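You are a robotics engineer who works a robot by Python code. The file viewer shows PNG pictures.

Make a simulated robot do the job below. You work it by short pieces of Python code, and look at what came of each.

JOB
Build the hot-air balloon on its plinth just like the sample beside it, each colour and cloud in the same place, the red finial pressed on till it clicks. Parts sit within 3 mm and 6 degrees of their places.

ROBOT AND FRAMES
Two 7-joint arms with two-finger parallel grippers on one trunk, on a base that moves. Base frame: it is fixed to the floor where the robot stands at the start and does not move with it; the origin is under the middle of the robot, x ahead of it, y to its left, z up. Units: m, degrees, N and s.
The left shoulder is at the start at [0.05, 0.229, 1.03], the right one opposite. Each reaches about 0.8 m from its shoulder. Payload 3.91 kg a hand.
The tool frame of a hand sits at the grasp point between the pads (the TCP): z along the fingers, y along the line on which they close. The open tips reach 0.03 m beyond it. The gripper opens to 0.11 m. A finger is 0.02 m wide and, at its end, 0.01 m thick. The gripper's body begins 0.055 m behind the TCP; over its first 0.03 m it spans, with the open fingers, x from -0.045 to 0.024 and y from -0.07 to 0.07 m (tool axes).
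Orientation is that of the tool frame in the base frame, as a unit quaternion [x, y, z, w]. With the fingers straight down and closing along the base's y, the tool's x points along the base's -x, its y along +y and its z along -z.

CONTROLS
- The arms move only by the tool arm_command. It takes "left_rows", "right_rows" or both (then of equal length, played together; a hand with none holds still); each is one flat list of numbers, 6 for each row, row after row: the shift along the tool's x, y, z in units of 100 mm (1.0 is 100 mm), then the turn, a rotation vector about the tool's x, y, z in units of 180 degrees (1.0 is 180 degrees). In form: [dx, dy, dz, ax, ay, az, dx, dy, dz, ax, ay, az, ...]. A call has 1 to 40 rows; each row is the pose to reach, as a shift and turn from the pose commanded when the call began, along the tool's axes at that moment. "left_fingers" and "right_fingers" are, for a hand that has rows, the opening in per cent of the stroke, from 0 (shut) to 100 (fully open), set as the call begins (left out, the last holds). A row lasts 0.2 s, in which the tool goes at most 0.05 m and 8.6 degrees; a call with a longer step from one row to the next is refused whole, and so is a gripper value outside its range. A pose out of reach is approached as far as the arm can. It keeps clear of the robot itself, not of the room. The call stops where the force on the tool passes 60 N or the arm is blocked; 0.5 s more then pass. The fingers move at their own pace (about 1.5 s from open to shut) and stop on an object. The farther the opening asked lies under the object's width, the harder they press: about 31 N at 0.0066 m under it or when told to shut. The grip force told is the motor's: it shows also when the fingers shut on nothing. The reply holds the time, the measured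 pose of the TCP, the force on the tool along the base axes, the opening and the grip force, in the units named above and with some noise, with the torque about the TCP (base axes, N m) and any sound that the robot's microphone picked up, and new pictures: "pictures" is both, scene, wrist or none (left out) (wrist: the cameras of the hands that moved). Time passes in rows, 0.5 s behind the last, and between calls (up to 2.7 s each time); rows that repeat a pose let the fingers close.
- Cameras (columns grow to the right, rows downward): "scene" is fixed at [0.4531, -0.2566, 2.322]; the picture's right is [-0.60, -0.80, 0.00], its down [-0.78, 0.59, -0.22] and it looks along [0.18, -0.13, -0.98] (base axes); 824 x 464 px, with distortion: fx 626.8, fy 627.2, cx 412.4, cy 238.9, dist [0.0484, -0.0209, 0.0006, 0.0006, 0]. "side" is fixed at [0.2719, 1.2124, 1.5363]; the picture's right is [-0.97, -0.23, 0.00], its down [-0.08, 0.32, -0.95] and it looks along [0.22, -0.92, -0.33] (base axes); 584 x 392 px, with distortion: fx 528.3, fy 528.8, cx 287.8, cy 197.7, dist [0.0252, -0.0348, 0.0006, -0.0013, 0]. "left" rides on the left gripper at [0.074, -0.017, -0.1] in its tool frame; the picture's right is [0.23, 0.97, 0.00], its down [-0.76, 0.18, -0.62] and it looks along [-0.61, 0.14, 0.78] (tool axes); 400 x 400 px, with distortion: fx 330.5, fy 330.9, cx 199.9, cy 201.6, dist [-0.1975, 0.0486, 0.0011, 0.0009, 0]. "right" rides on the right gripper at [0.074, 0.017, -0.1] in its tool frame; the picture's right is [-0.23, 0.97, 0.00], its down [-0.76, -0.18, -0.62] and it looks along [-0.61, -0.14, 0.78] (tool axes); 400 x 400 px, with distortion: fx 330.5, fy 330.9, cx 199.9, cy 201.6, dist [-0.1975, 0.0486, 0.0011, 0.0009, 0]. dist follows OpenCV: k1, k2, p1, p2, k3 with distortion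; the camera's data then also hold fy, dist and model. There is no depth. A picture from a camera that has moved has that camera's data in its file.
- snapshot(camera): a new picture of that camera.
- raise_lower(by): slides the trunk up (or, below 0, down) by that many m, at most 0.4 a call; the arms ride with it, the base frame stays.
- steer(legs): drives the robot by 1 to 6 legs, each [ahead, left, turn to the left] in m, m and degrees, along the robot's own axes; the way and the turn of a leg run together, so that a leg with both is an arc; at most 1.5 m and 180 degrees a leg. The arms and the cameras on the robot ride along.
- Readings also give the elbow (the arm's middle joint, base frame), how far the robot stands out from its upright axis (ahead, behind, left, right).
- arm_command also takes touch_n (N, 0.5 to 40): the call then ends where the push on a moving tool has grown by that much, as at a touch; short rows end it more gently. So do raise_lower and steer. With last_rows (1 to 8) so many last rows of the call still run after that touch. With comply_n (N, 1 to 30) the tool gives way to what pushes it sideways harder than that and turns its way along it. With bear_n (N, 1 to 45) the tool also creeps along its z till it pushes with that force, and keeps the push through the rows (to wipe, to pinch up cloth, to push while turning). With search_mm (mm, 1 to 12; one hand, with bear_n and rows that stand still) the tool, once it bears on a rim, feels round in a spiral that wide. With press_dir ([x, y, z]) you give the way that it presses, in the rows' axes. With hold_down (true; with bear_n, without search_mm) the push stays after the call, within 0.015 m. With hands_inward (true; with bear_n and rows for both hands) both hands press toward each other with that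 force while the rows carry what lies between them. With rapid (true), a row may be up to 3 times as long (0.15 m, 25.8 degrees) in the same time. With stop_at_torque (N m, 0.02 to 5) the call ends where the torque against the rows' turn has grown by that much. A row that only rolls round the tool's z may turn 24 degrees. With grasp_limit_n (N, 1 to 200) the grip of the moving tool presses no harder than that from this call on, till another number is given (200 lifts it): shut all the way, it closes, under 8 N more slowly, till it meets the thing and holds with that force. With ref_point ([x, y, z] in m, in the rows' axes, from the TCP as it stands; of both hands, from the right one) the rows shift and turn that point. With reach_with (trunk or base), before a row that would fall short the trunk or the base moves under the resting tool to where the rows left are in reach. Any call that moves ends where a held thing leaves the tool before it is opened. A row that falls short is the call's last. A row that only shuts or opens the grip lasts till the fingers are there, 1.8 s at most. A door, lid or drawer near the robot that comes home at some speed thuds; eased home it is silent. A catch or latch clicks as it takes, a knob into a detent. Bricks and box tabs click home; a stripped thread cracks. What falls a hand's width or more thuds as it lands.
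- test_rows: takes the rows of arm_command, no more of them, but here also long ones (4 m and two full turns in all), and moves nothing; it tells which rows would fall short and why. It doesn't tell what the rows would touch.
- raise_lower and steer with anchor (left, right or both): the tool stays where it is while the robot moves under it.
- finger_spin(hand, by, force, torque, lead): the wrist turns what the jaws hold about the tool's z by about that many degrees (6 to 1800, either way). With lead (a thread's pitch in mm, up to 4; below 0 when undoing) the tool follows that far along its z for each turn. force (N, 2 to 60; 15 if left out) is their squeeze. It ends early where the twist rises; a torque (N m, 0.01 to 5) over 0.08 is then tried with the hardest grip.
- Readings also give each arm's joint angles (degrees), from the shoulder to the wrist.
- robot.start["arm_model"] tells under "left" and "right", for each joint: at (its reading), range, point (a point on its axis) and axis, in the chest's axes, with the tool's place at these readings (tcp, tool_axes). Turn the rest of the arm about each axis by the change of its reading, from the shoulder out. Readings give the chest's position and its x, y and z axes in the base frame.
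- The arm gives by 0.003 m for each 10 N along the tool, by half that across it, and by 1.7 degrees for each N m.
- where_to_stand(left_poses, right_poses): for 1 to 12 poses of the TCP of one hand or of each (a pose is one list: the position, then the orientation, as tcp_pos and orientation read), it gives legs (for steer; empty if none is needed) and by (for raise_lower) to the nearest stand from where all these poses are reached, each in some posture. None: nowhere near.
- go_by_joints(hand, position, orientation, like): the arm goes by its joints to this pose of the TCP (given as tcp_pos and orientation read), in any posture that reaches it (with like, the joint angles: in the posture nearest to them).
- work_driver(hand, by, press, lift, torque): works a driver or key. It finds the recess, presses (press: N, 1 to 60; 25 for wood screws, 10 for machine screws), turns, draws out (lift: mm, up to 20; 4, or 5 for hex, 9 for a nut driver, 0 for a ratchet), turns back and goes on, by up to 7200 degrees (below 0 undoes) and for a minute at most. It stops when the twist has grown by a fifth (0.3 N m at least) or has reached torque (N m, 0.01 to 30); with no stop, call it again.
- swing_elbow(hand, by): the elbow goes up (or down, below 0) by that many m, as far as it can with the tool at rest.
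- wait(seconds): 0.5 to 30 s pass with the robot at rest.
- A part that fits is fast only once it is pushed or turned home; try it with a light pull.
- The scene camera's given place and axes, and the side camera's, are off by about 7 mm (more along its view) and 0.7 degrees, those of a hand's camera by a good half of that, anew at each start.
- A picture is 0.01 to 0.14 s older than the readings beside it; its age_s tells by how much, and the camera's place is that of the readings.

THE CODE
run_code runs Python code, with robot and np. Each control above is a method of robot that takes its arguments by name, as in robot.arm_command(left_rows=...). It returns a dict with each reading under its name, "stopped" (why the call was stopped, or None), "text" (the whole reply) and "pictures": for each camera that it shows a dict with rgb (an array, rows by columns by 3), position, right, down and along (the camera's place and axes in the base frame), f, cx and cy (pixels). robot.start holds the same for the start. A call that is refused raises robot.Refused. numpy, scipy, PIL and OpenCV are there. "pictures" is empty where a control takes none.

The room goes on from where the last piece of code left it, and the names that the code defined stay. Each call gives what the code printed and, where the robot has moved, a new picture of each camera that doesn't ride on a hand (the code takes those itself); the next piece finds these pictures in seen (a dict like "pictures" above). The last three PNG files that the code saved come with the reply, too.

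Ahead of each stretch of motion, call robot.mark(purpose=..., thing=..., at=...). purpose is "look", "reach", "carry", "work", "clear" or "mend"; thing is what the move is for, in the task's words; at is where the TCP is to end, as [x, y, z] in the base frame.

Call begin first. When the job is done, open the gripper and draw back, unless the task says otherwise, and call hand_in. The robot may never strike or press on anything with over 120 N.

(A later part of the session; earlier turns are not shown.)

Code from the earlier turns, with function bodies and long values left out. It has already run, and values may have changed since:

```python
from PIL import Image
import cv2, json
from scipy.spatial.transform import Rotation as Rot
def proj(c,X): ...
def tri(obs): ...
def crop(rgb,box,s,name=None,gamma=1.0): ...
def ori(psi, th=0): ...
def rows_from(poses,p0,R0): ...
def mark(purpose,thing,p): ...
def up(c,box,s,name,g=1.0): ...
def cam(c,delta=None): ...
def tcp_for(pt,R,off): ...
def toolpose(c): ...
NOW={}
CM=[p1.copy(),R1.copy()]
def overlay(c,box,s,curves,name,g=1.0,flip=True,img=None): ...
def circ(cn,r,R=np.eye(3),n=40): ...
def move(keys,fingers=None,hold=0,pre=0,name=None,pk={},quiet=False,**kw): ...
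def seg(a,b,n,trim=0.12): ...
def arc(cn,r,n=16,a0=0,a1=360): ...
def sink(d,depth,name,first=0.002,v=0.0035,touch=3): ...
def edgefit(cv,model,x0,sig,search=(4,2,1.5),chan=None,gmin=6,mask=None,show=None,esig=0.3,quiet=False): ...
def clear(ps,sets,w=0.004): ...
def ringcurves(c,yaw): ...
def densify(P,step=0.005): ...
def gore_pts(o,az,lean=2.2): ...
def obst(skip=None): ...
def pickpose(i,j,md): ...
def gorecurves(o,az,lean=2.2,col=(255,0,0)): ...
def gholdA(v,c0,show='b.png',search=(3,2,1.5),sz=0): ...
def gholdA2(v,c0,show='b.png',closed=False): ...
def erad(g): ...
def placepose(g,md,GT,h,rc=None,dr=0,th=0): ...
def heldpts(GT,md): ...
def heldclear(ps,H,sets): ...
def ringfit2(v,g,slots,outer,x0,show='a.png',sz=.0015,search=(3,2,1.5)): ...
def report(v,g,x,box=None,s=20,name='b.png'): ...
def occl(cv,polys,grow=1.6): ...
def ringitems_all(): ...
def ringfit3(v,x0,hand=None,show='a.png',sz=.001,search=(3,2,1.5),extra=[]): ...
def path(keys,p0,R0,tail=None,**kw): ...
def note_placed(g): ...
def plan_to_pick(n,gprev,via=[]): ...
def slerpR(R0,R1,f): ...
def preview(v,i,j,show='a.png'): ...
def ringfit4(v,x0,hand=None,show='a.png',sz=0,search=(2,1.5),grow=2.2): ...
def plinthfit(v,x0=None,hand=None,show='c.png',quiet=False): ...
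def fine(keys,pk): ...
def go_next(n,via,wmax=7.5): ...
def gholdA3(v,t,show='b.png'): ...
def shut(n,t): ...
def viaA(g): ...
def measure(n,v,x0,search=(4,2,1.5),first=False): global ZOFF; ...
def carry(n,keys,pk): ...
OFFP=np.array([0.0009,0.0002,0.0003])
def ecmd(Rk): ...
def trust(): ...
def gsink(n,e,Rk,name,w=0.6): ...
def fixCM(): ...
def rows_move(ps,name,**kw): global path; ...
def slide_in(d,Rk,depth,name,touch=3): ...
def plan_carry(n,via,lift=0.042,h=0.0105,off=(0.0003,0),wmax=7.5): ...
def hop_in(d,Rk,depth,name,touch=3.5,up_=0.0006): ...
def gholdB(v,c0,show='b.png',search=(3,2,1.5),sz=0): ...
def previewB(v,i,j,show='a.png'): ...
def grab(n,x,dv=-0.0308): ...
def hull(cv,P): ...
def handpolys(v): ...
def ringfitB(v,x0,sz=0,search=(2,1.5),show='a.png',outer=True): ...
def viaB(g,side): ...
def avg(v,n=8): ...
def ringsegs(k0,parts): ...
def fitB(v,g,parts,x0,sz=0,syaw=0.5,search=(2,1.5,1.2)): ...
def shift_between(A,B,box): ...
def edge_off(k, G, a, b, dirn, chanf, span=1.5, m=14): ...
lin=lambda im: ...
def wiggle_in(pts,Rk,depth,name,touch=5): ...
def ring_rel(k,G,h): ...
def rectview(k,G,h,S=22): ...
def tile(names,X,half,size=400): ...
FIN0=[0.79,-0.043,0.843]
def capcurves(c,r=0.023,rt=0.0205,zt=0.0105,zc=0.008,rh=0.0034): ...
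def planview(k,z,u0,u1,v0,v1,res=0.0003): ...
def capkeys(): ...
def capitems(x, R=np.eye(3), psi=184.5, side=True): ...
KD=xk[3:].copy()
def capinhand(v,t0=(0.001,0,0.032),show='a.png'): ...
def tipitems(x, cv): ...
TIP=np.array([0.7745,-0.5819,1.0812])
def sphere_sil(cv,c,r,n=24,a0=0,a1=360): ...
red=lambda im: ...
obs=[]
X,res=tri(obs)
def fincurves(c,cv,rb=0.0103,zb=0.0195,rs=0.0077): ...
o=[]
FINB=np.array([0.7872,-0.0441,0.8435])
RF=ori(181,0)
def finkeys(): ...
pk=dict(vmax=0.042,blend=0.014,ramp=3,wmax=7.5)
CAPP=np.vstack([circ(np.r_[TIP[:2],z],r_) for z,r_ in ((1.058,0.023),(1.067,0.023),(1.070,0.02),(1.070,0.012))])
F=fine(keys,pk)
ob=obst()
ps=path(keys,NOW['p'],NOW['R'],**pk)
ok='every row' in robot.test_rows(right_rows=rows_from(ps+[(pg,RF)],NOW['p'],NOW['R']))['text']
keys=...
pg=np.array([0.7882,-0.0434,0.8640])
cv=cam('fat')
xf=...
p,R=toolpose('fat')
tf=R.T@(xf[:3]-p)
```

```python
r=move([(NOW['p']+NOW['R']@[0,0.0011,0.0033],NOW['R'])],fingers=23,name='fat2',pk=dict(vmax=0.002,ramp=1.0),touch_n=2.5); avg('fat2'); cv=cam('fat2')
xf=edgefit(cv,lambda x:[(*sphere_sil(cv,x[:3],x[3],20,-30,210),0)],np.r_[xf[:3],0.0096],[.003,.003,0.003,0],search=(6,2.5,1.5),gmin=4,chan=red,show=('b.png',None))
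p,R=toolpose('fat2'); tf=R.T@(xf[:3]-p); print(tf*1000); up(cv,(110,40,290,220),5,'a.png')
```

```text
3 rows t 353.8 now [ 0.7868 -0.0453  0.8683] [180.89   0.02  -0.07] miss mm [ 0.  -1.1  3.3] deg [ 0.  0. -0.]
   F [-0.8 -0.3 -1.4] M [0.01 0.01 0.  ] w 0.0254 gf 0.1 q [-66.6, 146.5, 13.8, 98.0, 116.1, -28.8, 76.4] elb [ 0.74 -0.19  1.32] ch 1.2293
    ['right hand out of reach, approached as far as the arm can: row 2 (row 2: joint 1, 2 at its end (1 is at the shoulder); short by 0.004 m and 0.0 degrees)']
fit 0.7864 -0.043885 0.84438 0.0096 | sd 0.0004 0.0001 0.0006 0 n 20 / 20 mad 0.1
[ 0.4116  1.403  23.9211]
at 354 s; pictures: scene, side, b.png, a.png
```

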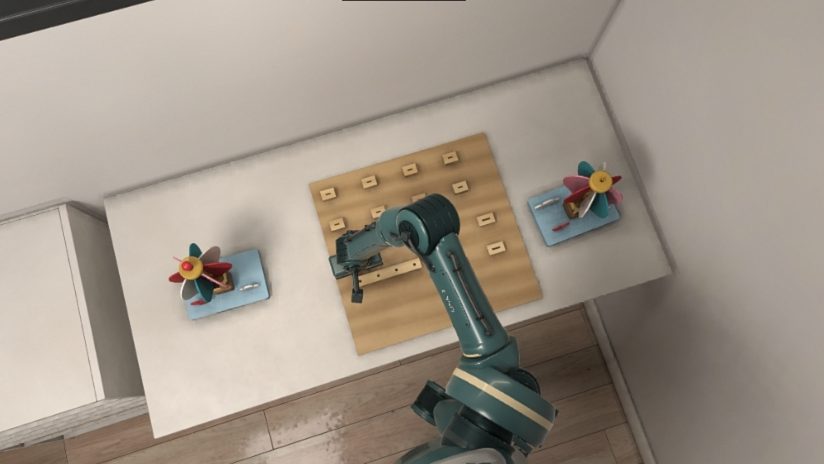

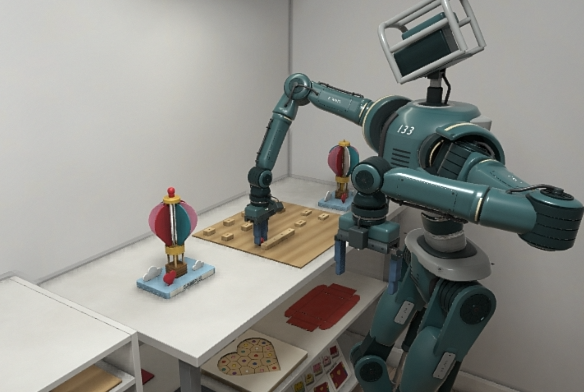

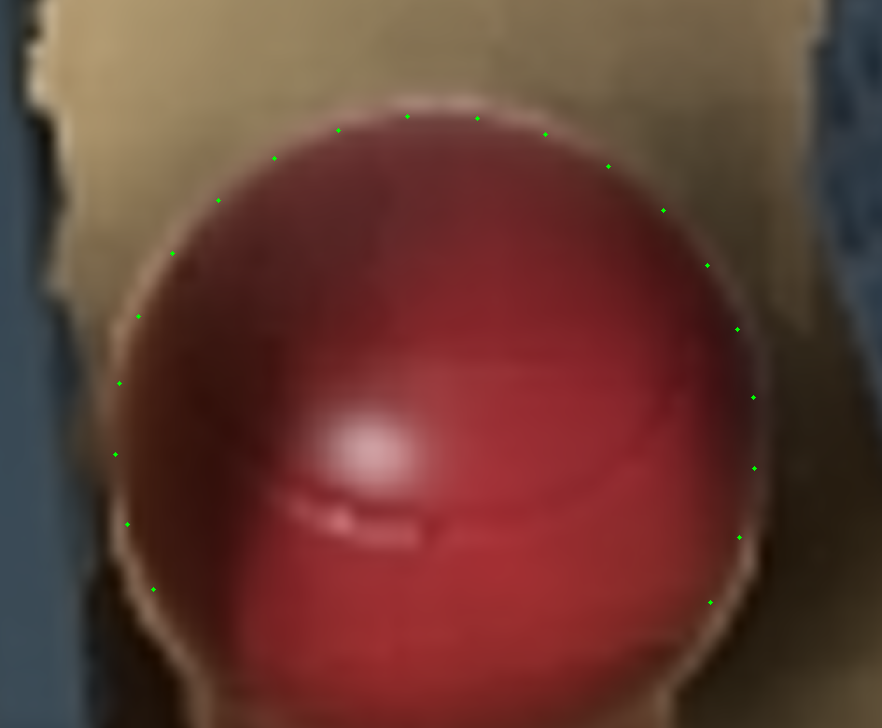

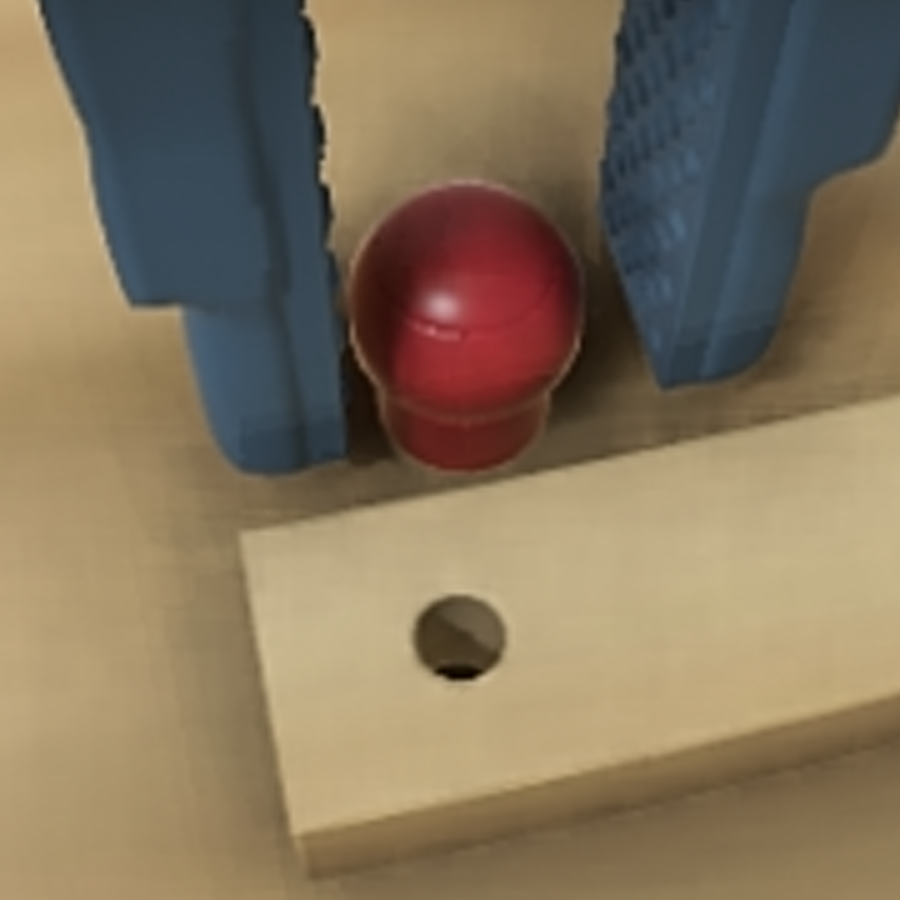

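```python
for rows in ([0,0,0,0,0,0],[0,0.012,0,0,0,0],[0,0.012,0,-0.3/180,0,0],[0,0.012,0,-0.6/180,0,0],[0,0,-0.05,0,0,0],[0,0,0.02,0,0,0]):
    print(rows,robot.test_rows(right_rows=rows)['text'])
print(robot.start['arm_model']['right'])
print([l for l in r['text'].split('\n') if 'allow' in l])
```

```text
[0, 0, 0, 0, 0, 0] every row is in reach
[0, 0.012, 0, 0, 0, 0] every row is in reach
[0, 0.012, 0, -0.0016666666666666666, 0, 0] every row is in reach
[0, 0.012, 0, -0.003333333333333333, 0, 0] every row is in reach
[0, 0, -0.05, 0, 0, 0] every row is in reach
[0, 0, 0.02, 0, 0, 0] every row is in reach
{'at': [-5.22, 119.53, 33.16, 108.9, -52.59, 102.55, -146.56], 'range': [[-66.0, 170.0], [-23.0, 147.0], [-147.0, 147.0], [2.0, 144.0], [-164.0, 164.0], [-115.0, 115.0], [-172.0, 172.0]], 'point': [[0.05, -0.1646, 0.0], [0.05, -0.229, 0.0], [0.0542, -0.3099, 0.0457], [0.0814, -0.4933, 0.1601], [0.1662, -0.4565, 0.1929], [0.3325, -0.347, 0.2372], [0.3325, -0.347, 0.1822]], 'axis': [[0.0, -1.0, 0.0], [-0.9959, 0.0, 0.0909], [0.0448, -0.8701, 0.4909], [-0.4785, 0.4127, 0.7751], [0.8151, 0.5369, 0.2173], [-0.55, 0.8351, -0.0003], [0.0003, -0.0002, -1.0]], 'slides': [False, False, False, False, False, False, False], 'tcp': [0.3326, -0.347, 0.0472], 'tool_axes': [[-1.0, 0.0013, -0.0003], [0.0013, 1.0, -0.0002], [0.0003, -0.0002, -1.0]]}
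["right joints allow a turn about the tool's z of: [90.0, -250.0]"]
at 354 s; pictures: scene, side
```

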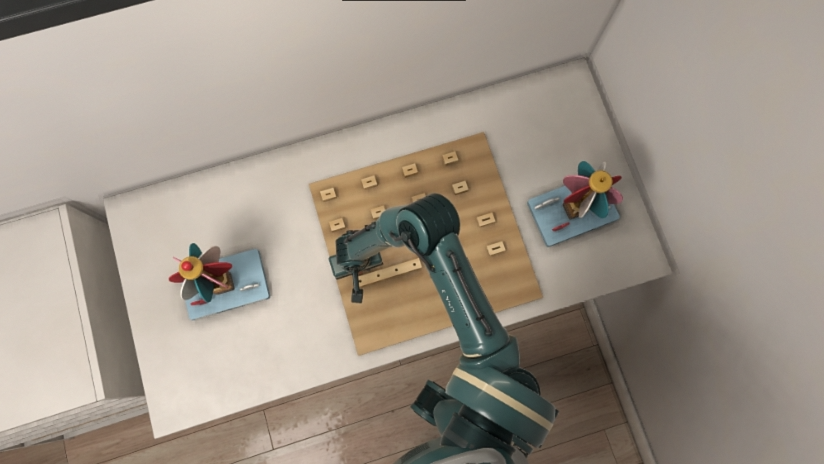

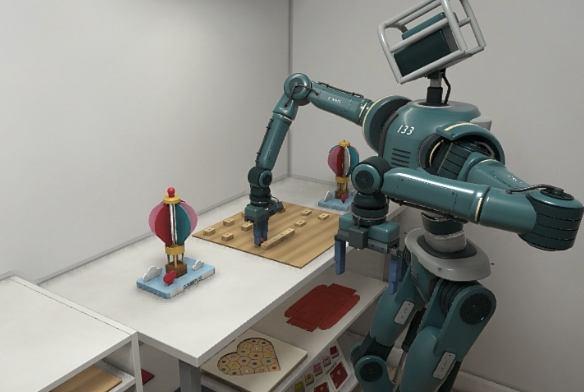

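```python
CM[0],CM[1]=NOW['p'].copy()-OFFP,NOW['R'].copy()
p,R=NOW['p'],NOW['R']; Rn=R@Rot.from_rotvec([-0.36,0,0],degrees=True).as_matrix(); wc=np.array([0,0,-0.19])
r=rows_move([(p+R@wc-Rn@wc,Rn)],'fat3'); avg('fat3'); cv=cam('fat3')
xf=edgefit(cv,lambda x:[(*sphere_sil(cv,x[:3],x[3],20,-30,210),0)],np.r_[xf[:3],0.0096],[.003,.003,0.003,0],search=(6,2.5,1.5),gmin=4,chan=red,show=('b.png',None))
p,R=toolpose('fat3'); tf=R.T@(xf[:3]-p); print(tf*1000); up(cv,(110,40,290,220),5,'a.png')
```

```text
1 rows t 354.1 now [ 0.7879 -0.045   0.8671] [180.92  -0.12   0.43] miss mm [ 1.1 -0.9 -1.2] deg [ 0.14 -0.14  0.03]
   F [-0.6 -0.6 -0.6] M [-0.01 -0.05  0.  ] w 0.0254 gf 0.1 q [-66.4, 146.4, 13.5, 98.3, 115.7, -28.1, 76.7] elb [ 0.74 -0.19  1.32] ch 1.2293
fit 0.78732 -0.043254 0.84375 0.0096 | sd 0.0004 0.0001 0.0006 0 n 20 / 20 mad 0.12
[ 0.6505  1.5573 23.392 ]
at 354 s; pictures: scene, side, b.png, a.png
```

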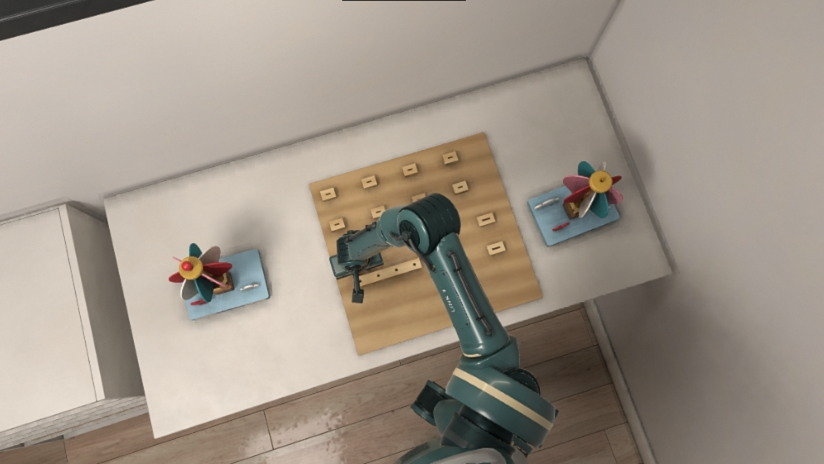

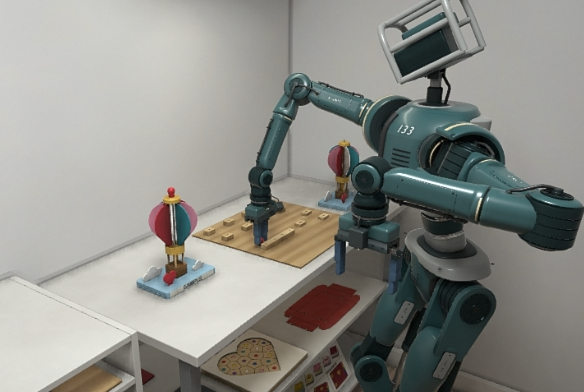

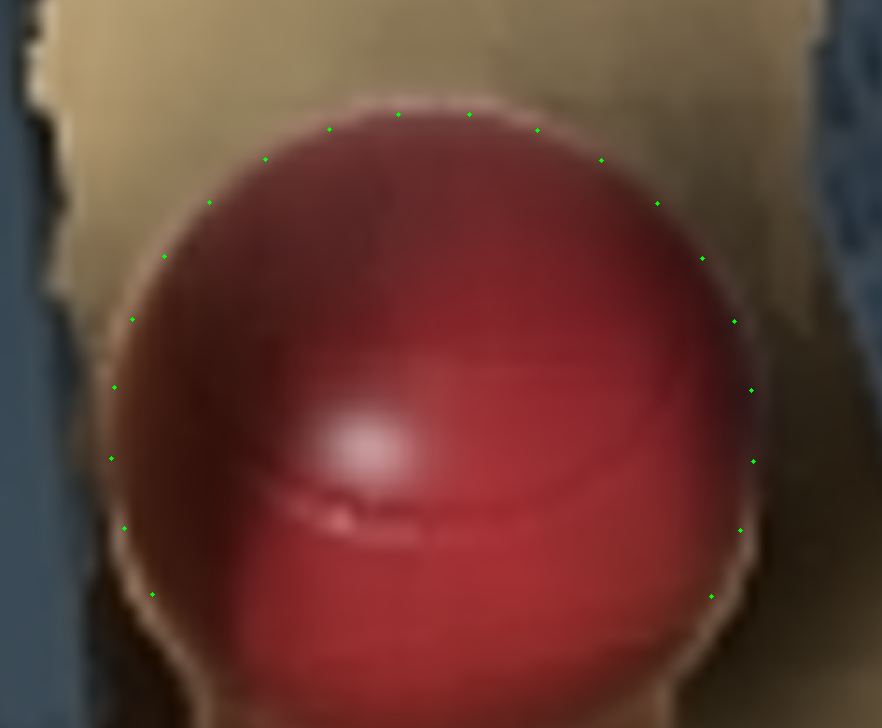

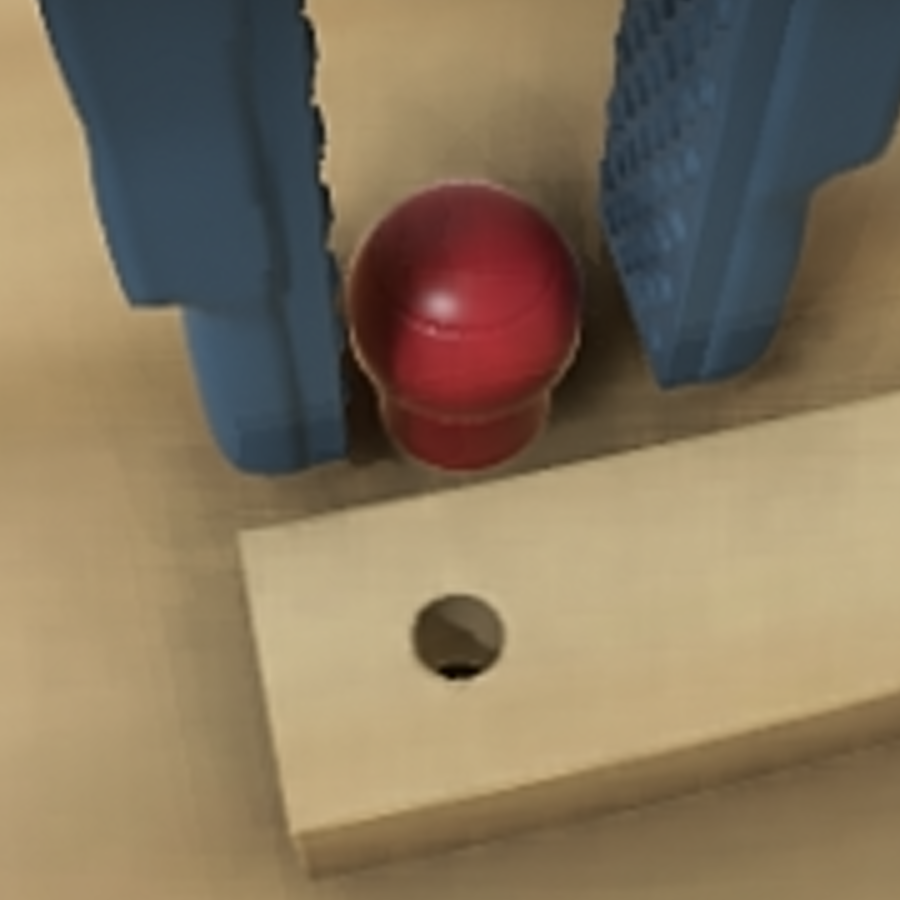

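```python
def finitems(cv,p,R,y,rb=0.0096,hb=0.017,rs=0.0075):
    c=p+R@y[:3]; Rf=R@Rot.from_rotvec([y[3],y[4],0],degrees=True).as_matrix(); ax=Rf[:,2]; b=c+ax*hb
    d=b-cv['position']; n_=np.cross(d,ax); n_/=np.linalg.norm(n_); m=np.cross(n_,ax); m*=-np.sign(m@d)
    a=np.radians(np.linspace(-70,70,12))[:,None]
    it=[(*sphere_sil(cv,c,rb,12,35,145),0),(*sphere_sil(cv,c,rb,4,-32,-15),0),(*sphere_sil(cv,c,rb,4,195,212),0),(b+rs*(np.cos(a)*m+np.sin(a)*n_),-np.sin(a)*m+np.cos(a)*n_,0)]
    for s_ in (-1,1): it.append((*seg(b+s_*n_*rs-ax*0.001,b+s_*n_*rs-ax*0.005,3,0),0))
    return it
def fininhand(v,y0,show='b.png',sz=0.0007):
    p,R=toolpose(v); cv=cam(v)
    return edgefit(cv,lambda y:finitems(cv,p,R,y[:5],hb=y[5],rs=y[6]),y0,[.002,.002,sz,5,5,0,0.0005],search=(4,2,1.2),gmin=4,chan=red,show=(show,None))
y_open=fininhand('fat3',np.r_[0.0005,0.0015,0.0238,0,0,0.017,0.0075],'c.png')
r=move([],fingers=0,pre=2,name='fgrip'); avg('fgrip')
yf=fininhand('fgrip',np.r_[y_open[0],0,y_open[2],y_open[3:]]); up(cam('fgrip'),(110,40,290,220),5,'a.png')
```

```text
fit 0.00082003 0.0015847 0.023189 0.58503 0.61609 0.017 0.0073221 | sd 0.0003 0.0001 0.0005 0.4 0.8 0 0.0001 n 35 / 38 mad 0.11
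2 rows t 354.9 now [ 0.788  -0.0451  0.8666] [180.92  -0.13   0.43] miss mm [ 0.  -0.1 -0.5] deg [ 0.   -0.01  0.  ]
   F [ 0.3  0.3 -0.3] M [-0.02  0.05  0.01] w 0.0185 gf 30.7 q [-66.5, 146.4, 13.5, 98.3, 115.6, -28.0, 76.7] elb [ 0.74 -0.19  1.32] ch 1.2292
fit 0.00034015 -9.8884e-07 0.023003 -0.49263 -2.815 0.017 0.0082591 | sd 0.0004 0.0002 0.0006 0.6 0.8 0 0.0001 n 34 / 38 mad 0.19
at 355 s; pictures: scene, side, c.png, b.png, a.png
```

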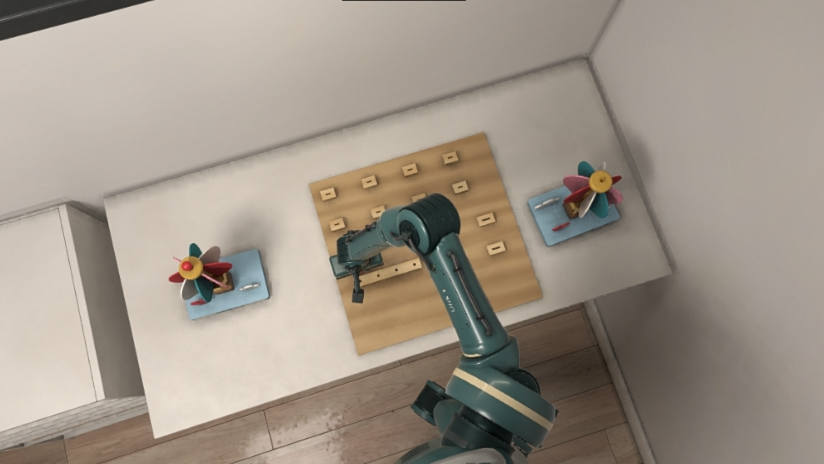

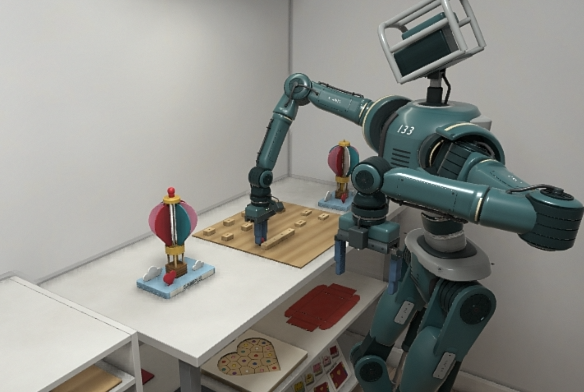

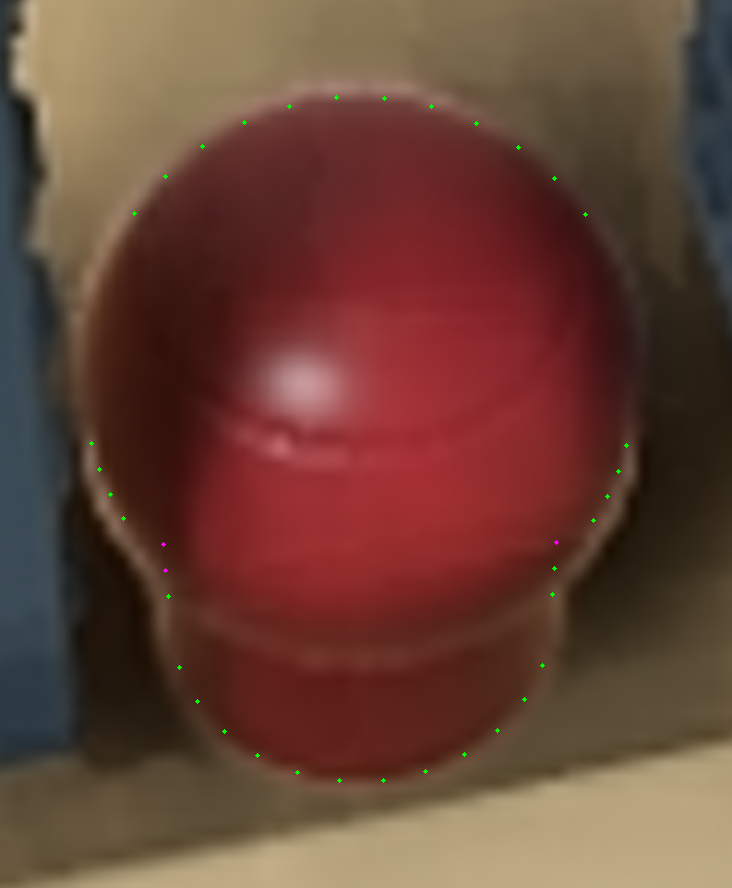

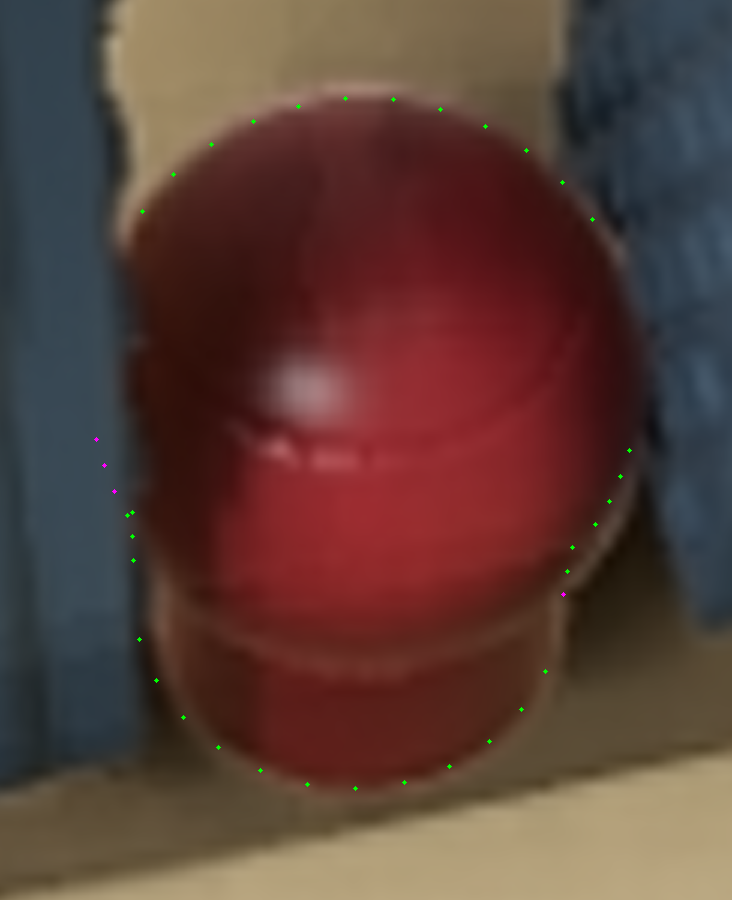

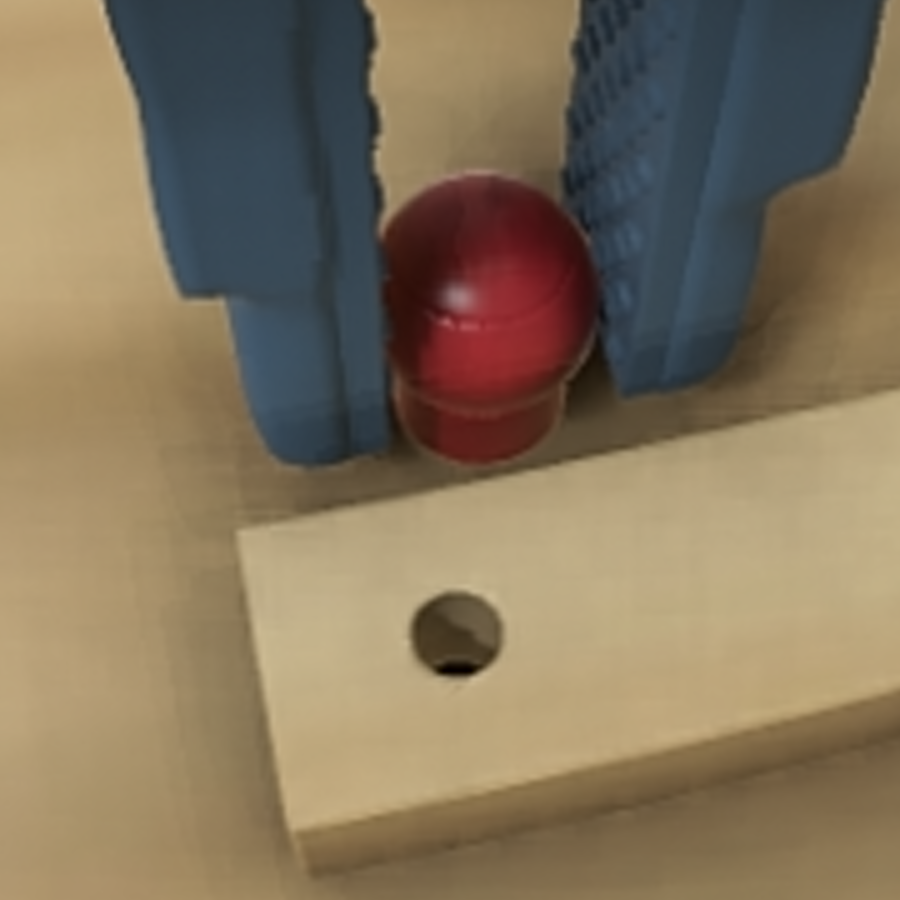

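```python
def finitems(cv,p,R,y,rb=0.0096,hb=0.017,rs=0.0073):
    c=p+R@y[:3]; Rf=R@Rot.from_rotvec([y[3],y[4],0],degrees=True).as_matrix(); ax=Rf[:,2]; b=c+ax*hb
    d=b-cv['position']; n_=np.cross(d,ax); n_/=np.linalg.norm(n_); m=np.cross(n_,ax); m*=-np.sign(m@d)
    a=np.radians(np.linspace(-55,55,14))[:,None]
    return [(*sphere_sil(cv,c,rb,14,45,135),0),(*sphere_sil(cv,c,rb,5,-35,-12),0),(b+rs*(np.cos(a)*m+np.sin(a)*n_),-np.sin(a)*m+np.cos(a)*n_,0)]
def fininhand(v,y0,show='b.png',sz=0.0004):
    p,R=toolpose(v); cv=cam(v)
    return edgefit(cv,lambda y:finitems(cv,p,R,y),y0[:5],[.002,.002,sz,5,5],search=(3,1.5,1.2),gmin=4,chan=red,show=(show,None))
y_open=fininhand('fat3',np.r_[0.0005,0.0015,0.0232,0,0],'c.png')
yf=fininhand('fgrip',np.r_[0.0005,0,0.0232,0,0])
def capfit(v,c0,show='c.png',sz=0.002):
    def mdl(x):
        r_,zc,rt,zt,rh=KD; psi=184.5
        it=[(*arc([0,0,zc],r_,14,psi-50,psi+50),0),(*arc([0,0,0],r_,14,psi-45,psi+45),0),(*arc([0,0,zt],rt,16,psi-65,psi+65),0)]
        if v in('kopen','kin'): it+=[(*arc([0,0,zc],r_,10,psi+135,psi+235),0)]
        return [(a+x[:3],t,pol) for a,t,pol in it]
    return edgefit(cam(v),mdl,c0,[.002,.002,sz],search=(4,2,1.2),gmin=2,chan=(0.7,0.7,-0.6),show=(show,None))
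xc=capfit('kopen',[0.7745,-0.5819,1.058]); cv=cam('kopen')
cur=[(circ(xc+[0,0,0.012],0.0037),(0,255,0),True),(circ(xc+[0,0,0.0235],0.0018),(255,0,0),True),(circ(xc+[0,0,0.012],0.003),(0,0,255),True)]
q=proj(cv,(xc+[0,0,0.017])[None])[0]; bx=(int(q[0])-18,int(q[1])-20,int(q[0])+18,int(q[1])+20)
Image.fromarray(np.hstack([overlay(cv,bx,20,cur,None),np.clip((crop(cv['rgb'],bx,20)[::-1,::-1]/255.)**0.7*330,0,255).astype(np.uint8)])).save('a.png')
```

```text
fit 0.00081043 0.0016008 0.02315 0.33383 0.84808 | sd 0.0003 0.0001 0.0004 0.4 0.5 n 33 / 33 mad 0.09
fit 0.00038728 2.2083e-06 0.022919 -0.27304 1.7361 | sd 0.0004 0.0002 0.0006 0.5 0.7 n 33 / 33 mad 0.09
fit 0.77558 -0.58201 1.0574 | sd 9e-05 5e-05 0.0002 n 52 / 54 mad 0.14
at 355 s; pictures: b.png, c.png, a.png
```

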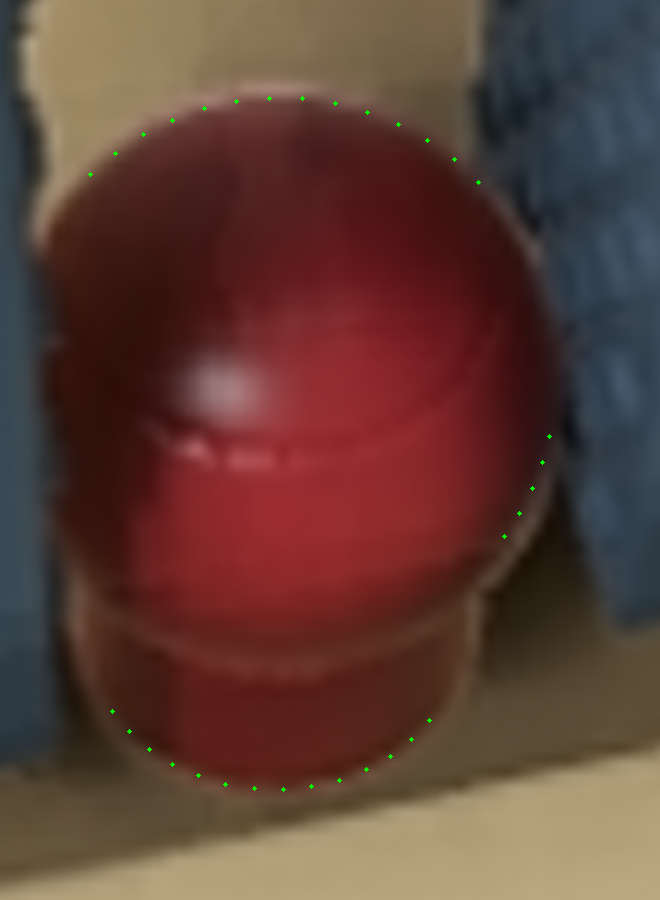

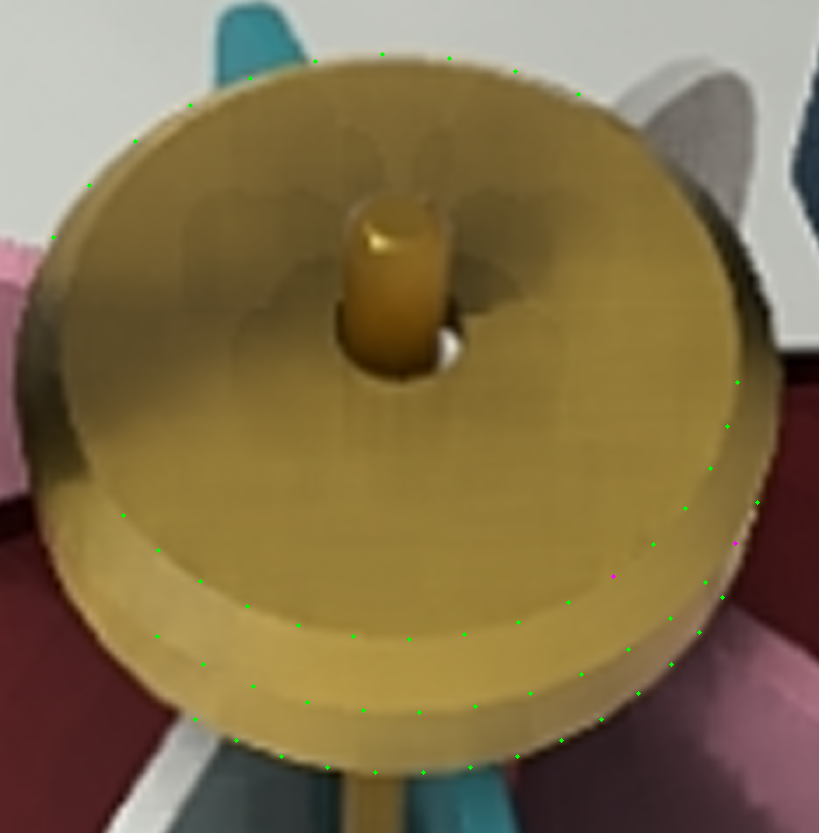

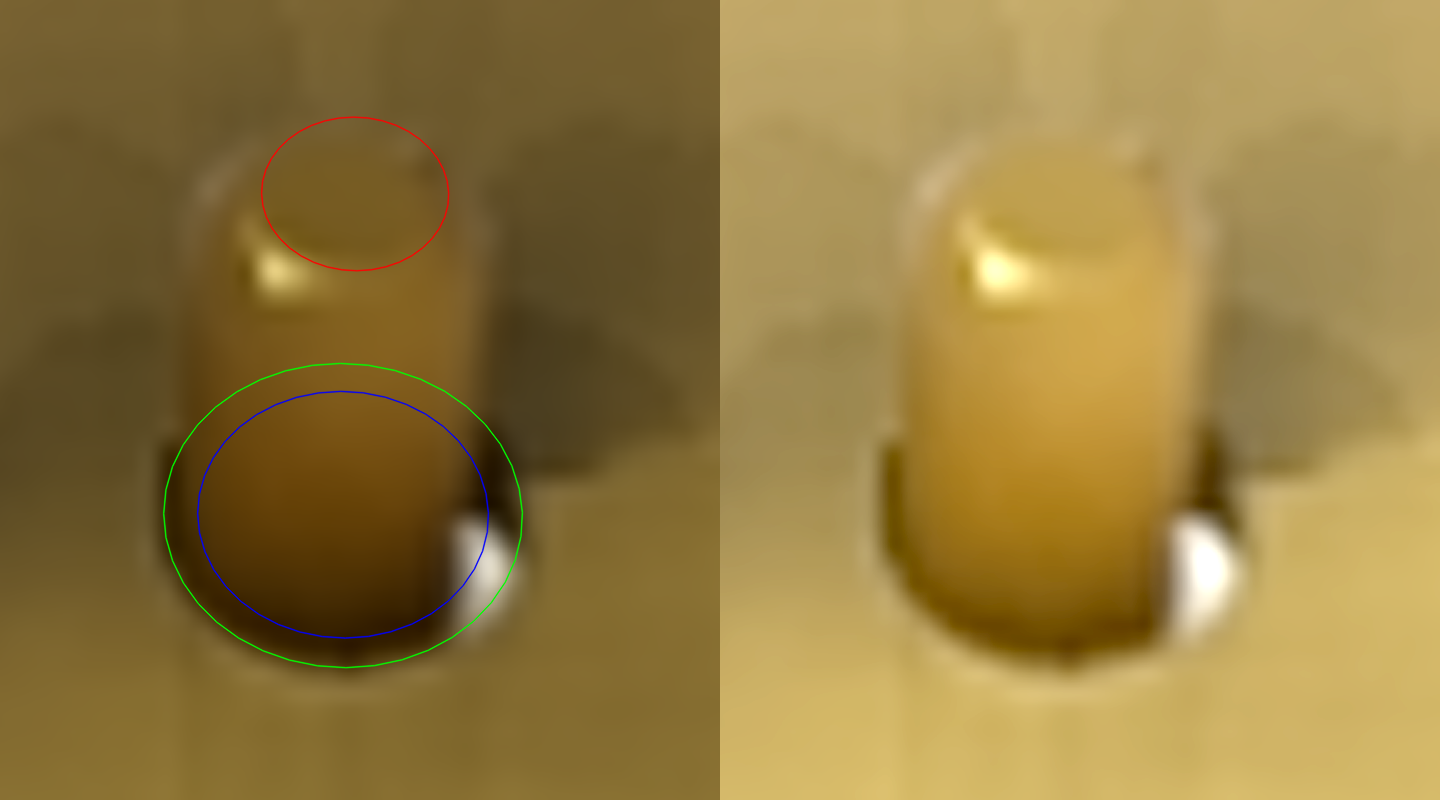

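```python
FT=np.array([0.0008,0.00005,0.040]); RFP=ori(184.5,0); TIP=np.array([0.7748,-0.5817,1.0812])
hov=tcp_for(TIP+[0,0,0.006],RFP,FT); p0=NOW['p']
keys=[(p0+[0,0,0.035],NOW['R']),(np.array([0.779,-0.42,1.128]),RFP),(hov+[0,0.02,0.028],RFP),(hov+[0,0,0.018],RFP),(hov+[0,0,0.0065],RFP)]
pk=dict(vmax=0.036,blend=0.012,ramp=3.5,wmax=7.5,tail=(0.002,0.004,0.0055,0.0065))
F=fine(keys,pk); ob=obst(); ob['cap']=CAPP; clear(F,ob,0.019); heldclear(F,np.vstack([circ(FT,0.0075),FT[None]]),ob)
ps=path(keys,p0,NOW['R'],**pk); print(np.round([(q[0]-hov)*1000 for q in ps],1)[-9:].tolist()); print(np.round([(q[0]-p0)*1000 for q in ps],1)[:4].tolist())
txt=robot.test_rows(right_rows=rows_from(ps,p0,NOW['R']))['text']; print(len(ps),txt)
if 'every row' in txt and np.linalg.norm(ps[-1][0]-hov)<1e-4:
    mark('carry','red finial',tcp_for(np.r_[TIP[:2],1.081],RFP,FT))
    r=move(keys,name='fhov',pk=pk); avg('fhov')
    yf2=fininhand('fhov',yf); xc=capfit('fhov',[0.7748,-0.582,1.0577]); p,R=toolpose('fhov')
    print('tip in tool',R.T@(xc+[-0.0001,0.0004,0.0235]-p)*1000); up(cam('fhov'),(100,10,300,230),4,'a.png')
```

```text
{'mast': (np.float64(19.5), 'fing', 130), 'ring': (np.float64(164.9), 'fing', 130), 'placed': (np.float64(31.7), 'fing', 130), 'cap': (np.float64(27.2), 'fing', 130), 'wall v': np.float64(-0.6434)}
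held {'mast': (7.2, 130, 131), 'ring': (155.1, 130, 131), 'placed': (23.4, 130, 131), 'cap': (17.7, 130, 131)}
[[1.1, 67.6, 18.9], [0.3, 33.5, 25.4], [0.0, 9.3, 22.5], [0.0, -0.0, 11.5], [0.0, 0.0, 6.5], [0.0, 0.0, 4.5], [0.0, 0.0, 2.5], [0.0, 0.0, 1.0], [0.0, 0.0, 0.0]]
[[0.0, 0.0, 5.0], [-0.0, 0.0, 19.9], [-0.2, -10.1, 41.1], [-1.0, -39.9, 59.1]]
26 every row is in reach
26 rows t 360.3 now [ 0.7764 -0.5816  1.1278] [184.17   0.03   0.01] miss mm [0.8 0.1 0.6] deg [ 0.    0.03 -0.33]
   F [0.9 0.5 0.2] M [-0.    0.03 -0.01] w 0.0185 gf 30.5 q [46.6, 135.2, -77.1, 80.9, 122.9, -76.8, -16.3] elb [ 0.49 -0.5   1.37] ch 1.2292
fit 0.0010089 0.00016576 0.021568 -0.78459 0.95094 | sd 0.0008 0.0003 0.001 0.8 1 n 33 / 33 mad 0.17
fit 0.77534 -0.58184 1.0585 | sd 0.0003 0.0001 0.001 n 42 / 44 mad 0.1
tip in tool [ 1.1549  0.1932 45.7895]
at 360 s; pictures: scene, side, b.png, c.png, a.png
```

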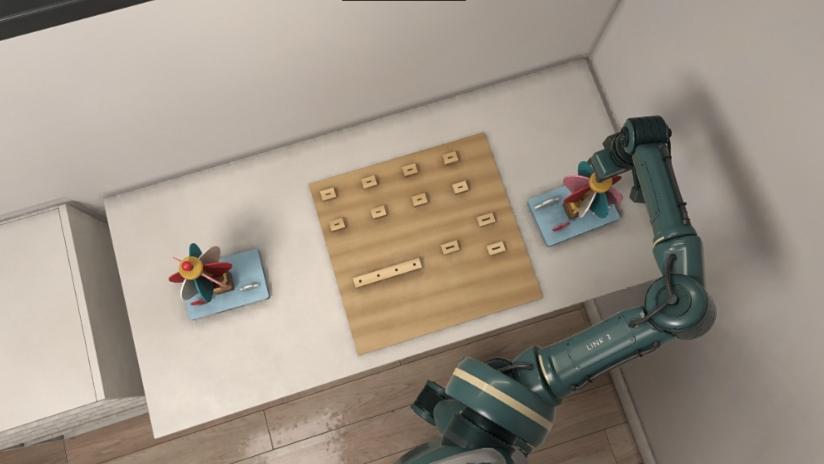

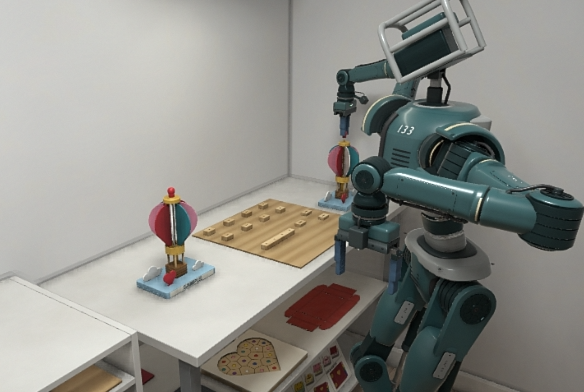

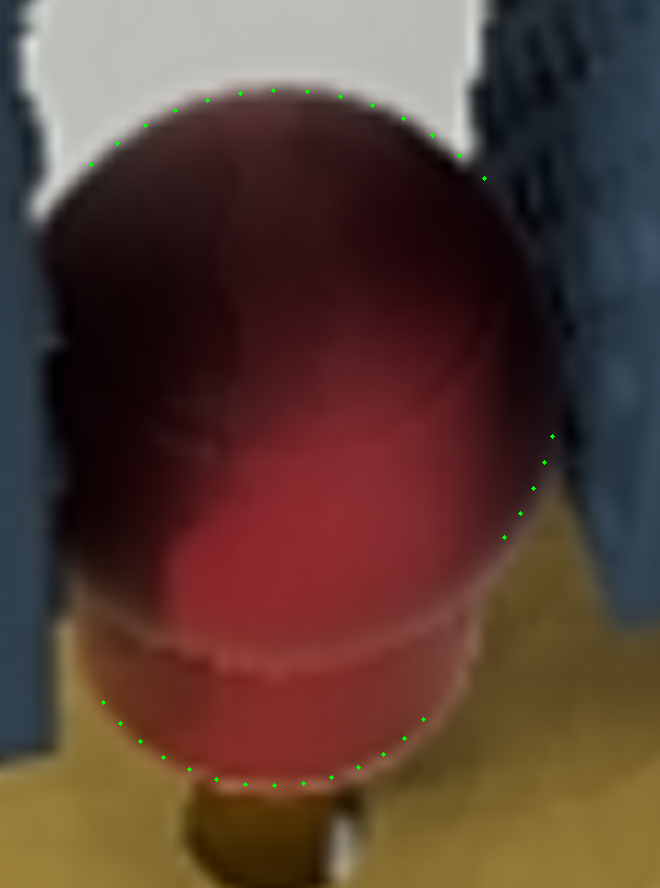

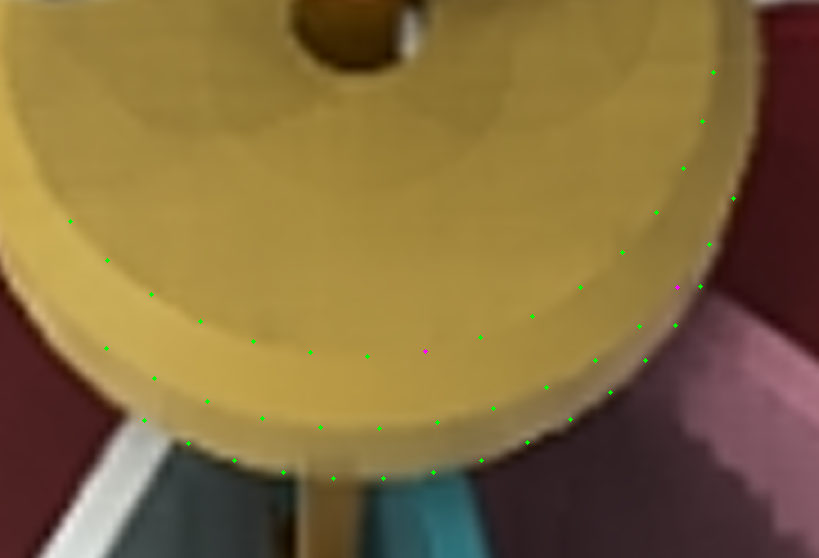

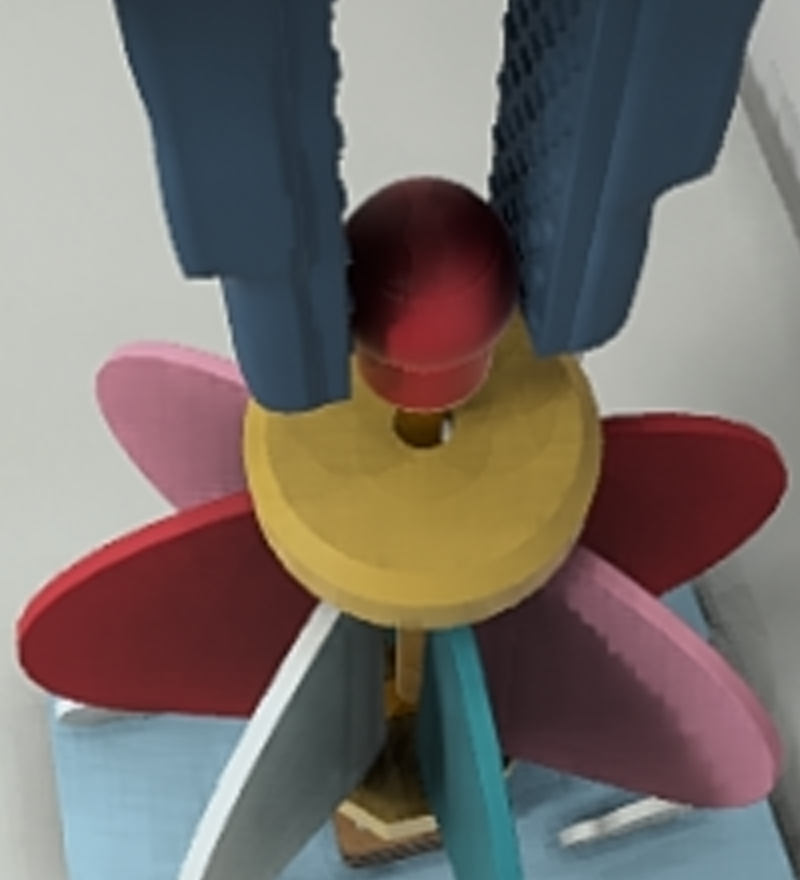

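```python
r=sink(NOW['R']@np.array([0.0001,0.0001,0]),0.019,'fon',first=0.002,v=0.0022,touch=5)
if r['stopped']: fixCM()
v='fon'; avg(v); p,R=toolpose(v); print('finial base z',(p+R@FT)[2])
yf2=fininhand(v,yf); xc=capfit(v,[0.7753,-0.582,1.0577]); print('cap top in tool',R.T@(xc+[0,0,0.012]-p)*1000); up(cam(v),(100,10,300,230),4,'a.png')
```

```text
10 rows t 362.8 now [ 0.7755 -0.582   1.1123] [184.63  -0.08  -0.08] miss mm [-0.8 -0.5  3.6] deg [-0.08 -0.11  0.45]
   F [-1.3 -1.4  1. ] M [-0.04 -0.   -0.04] w 0.0185 gf 31.2 q [47.6, 134.5, -79.0, 81.8, 122.1, -74.9, -16.2] elb [ 0.49 -0.51  1.37] ch 1.2292
    ["stopped in row 10 (right hand): the force on the tool changed by as much as was asked; the commanded pose now lies on the row's line, as far along as the tool got"]
finial base z 1.0723262183698536
fit 0.00025645 -6.4322e-05 0.022631 -0.89534 2.8329 | sd 0.0004 0.0002 0.0006 0.6 0.7 n 33 / 33 mad 0.05
fit 0.77464 -0.58282 1.0579 | sd 0.0003 0.0001 0.0008 n 42 / 44 mad 0.09
cap top in tool [ 1.0102 -0.7295 42.4324]
at 363 s; pictures: scene, side, b.png, c.png, a.png
```

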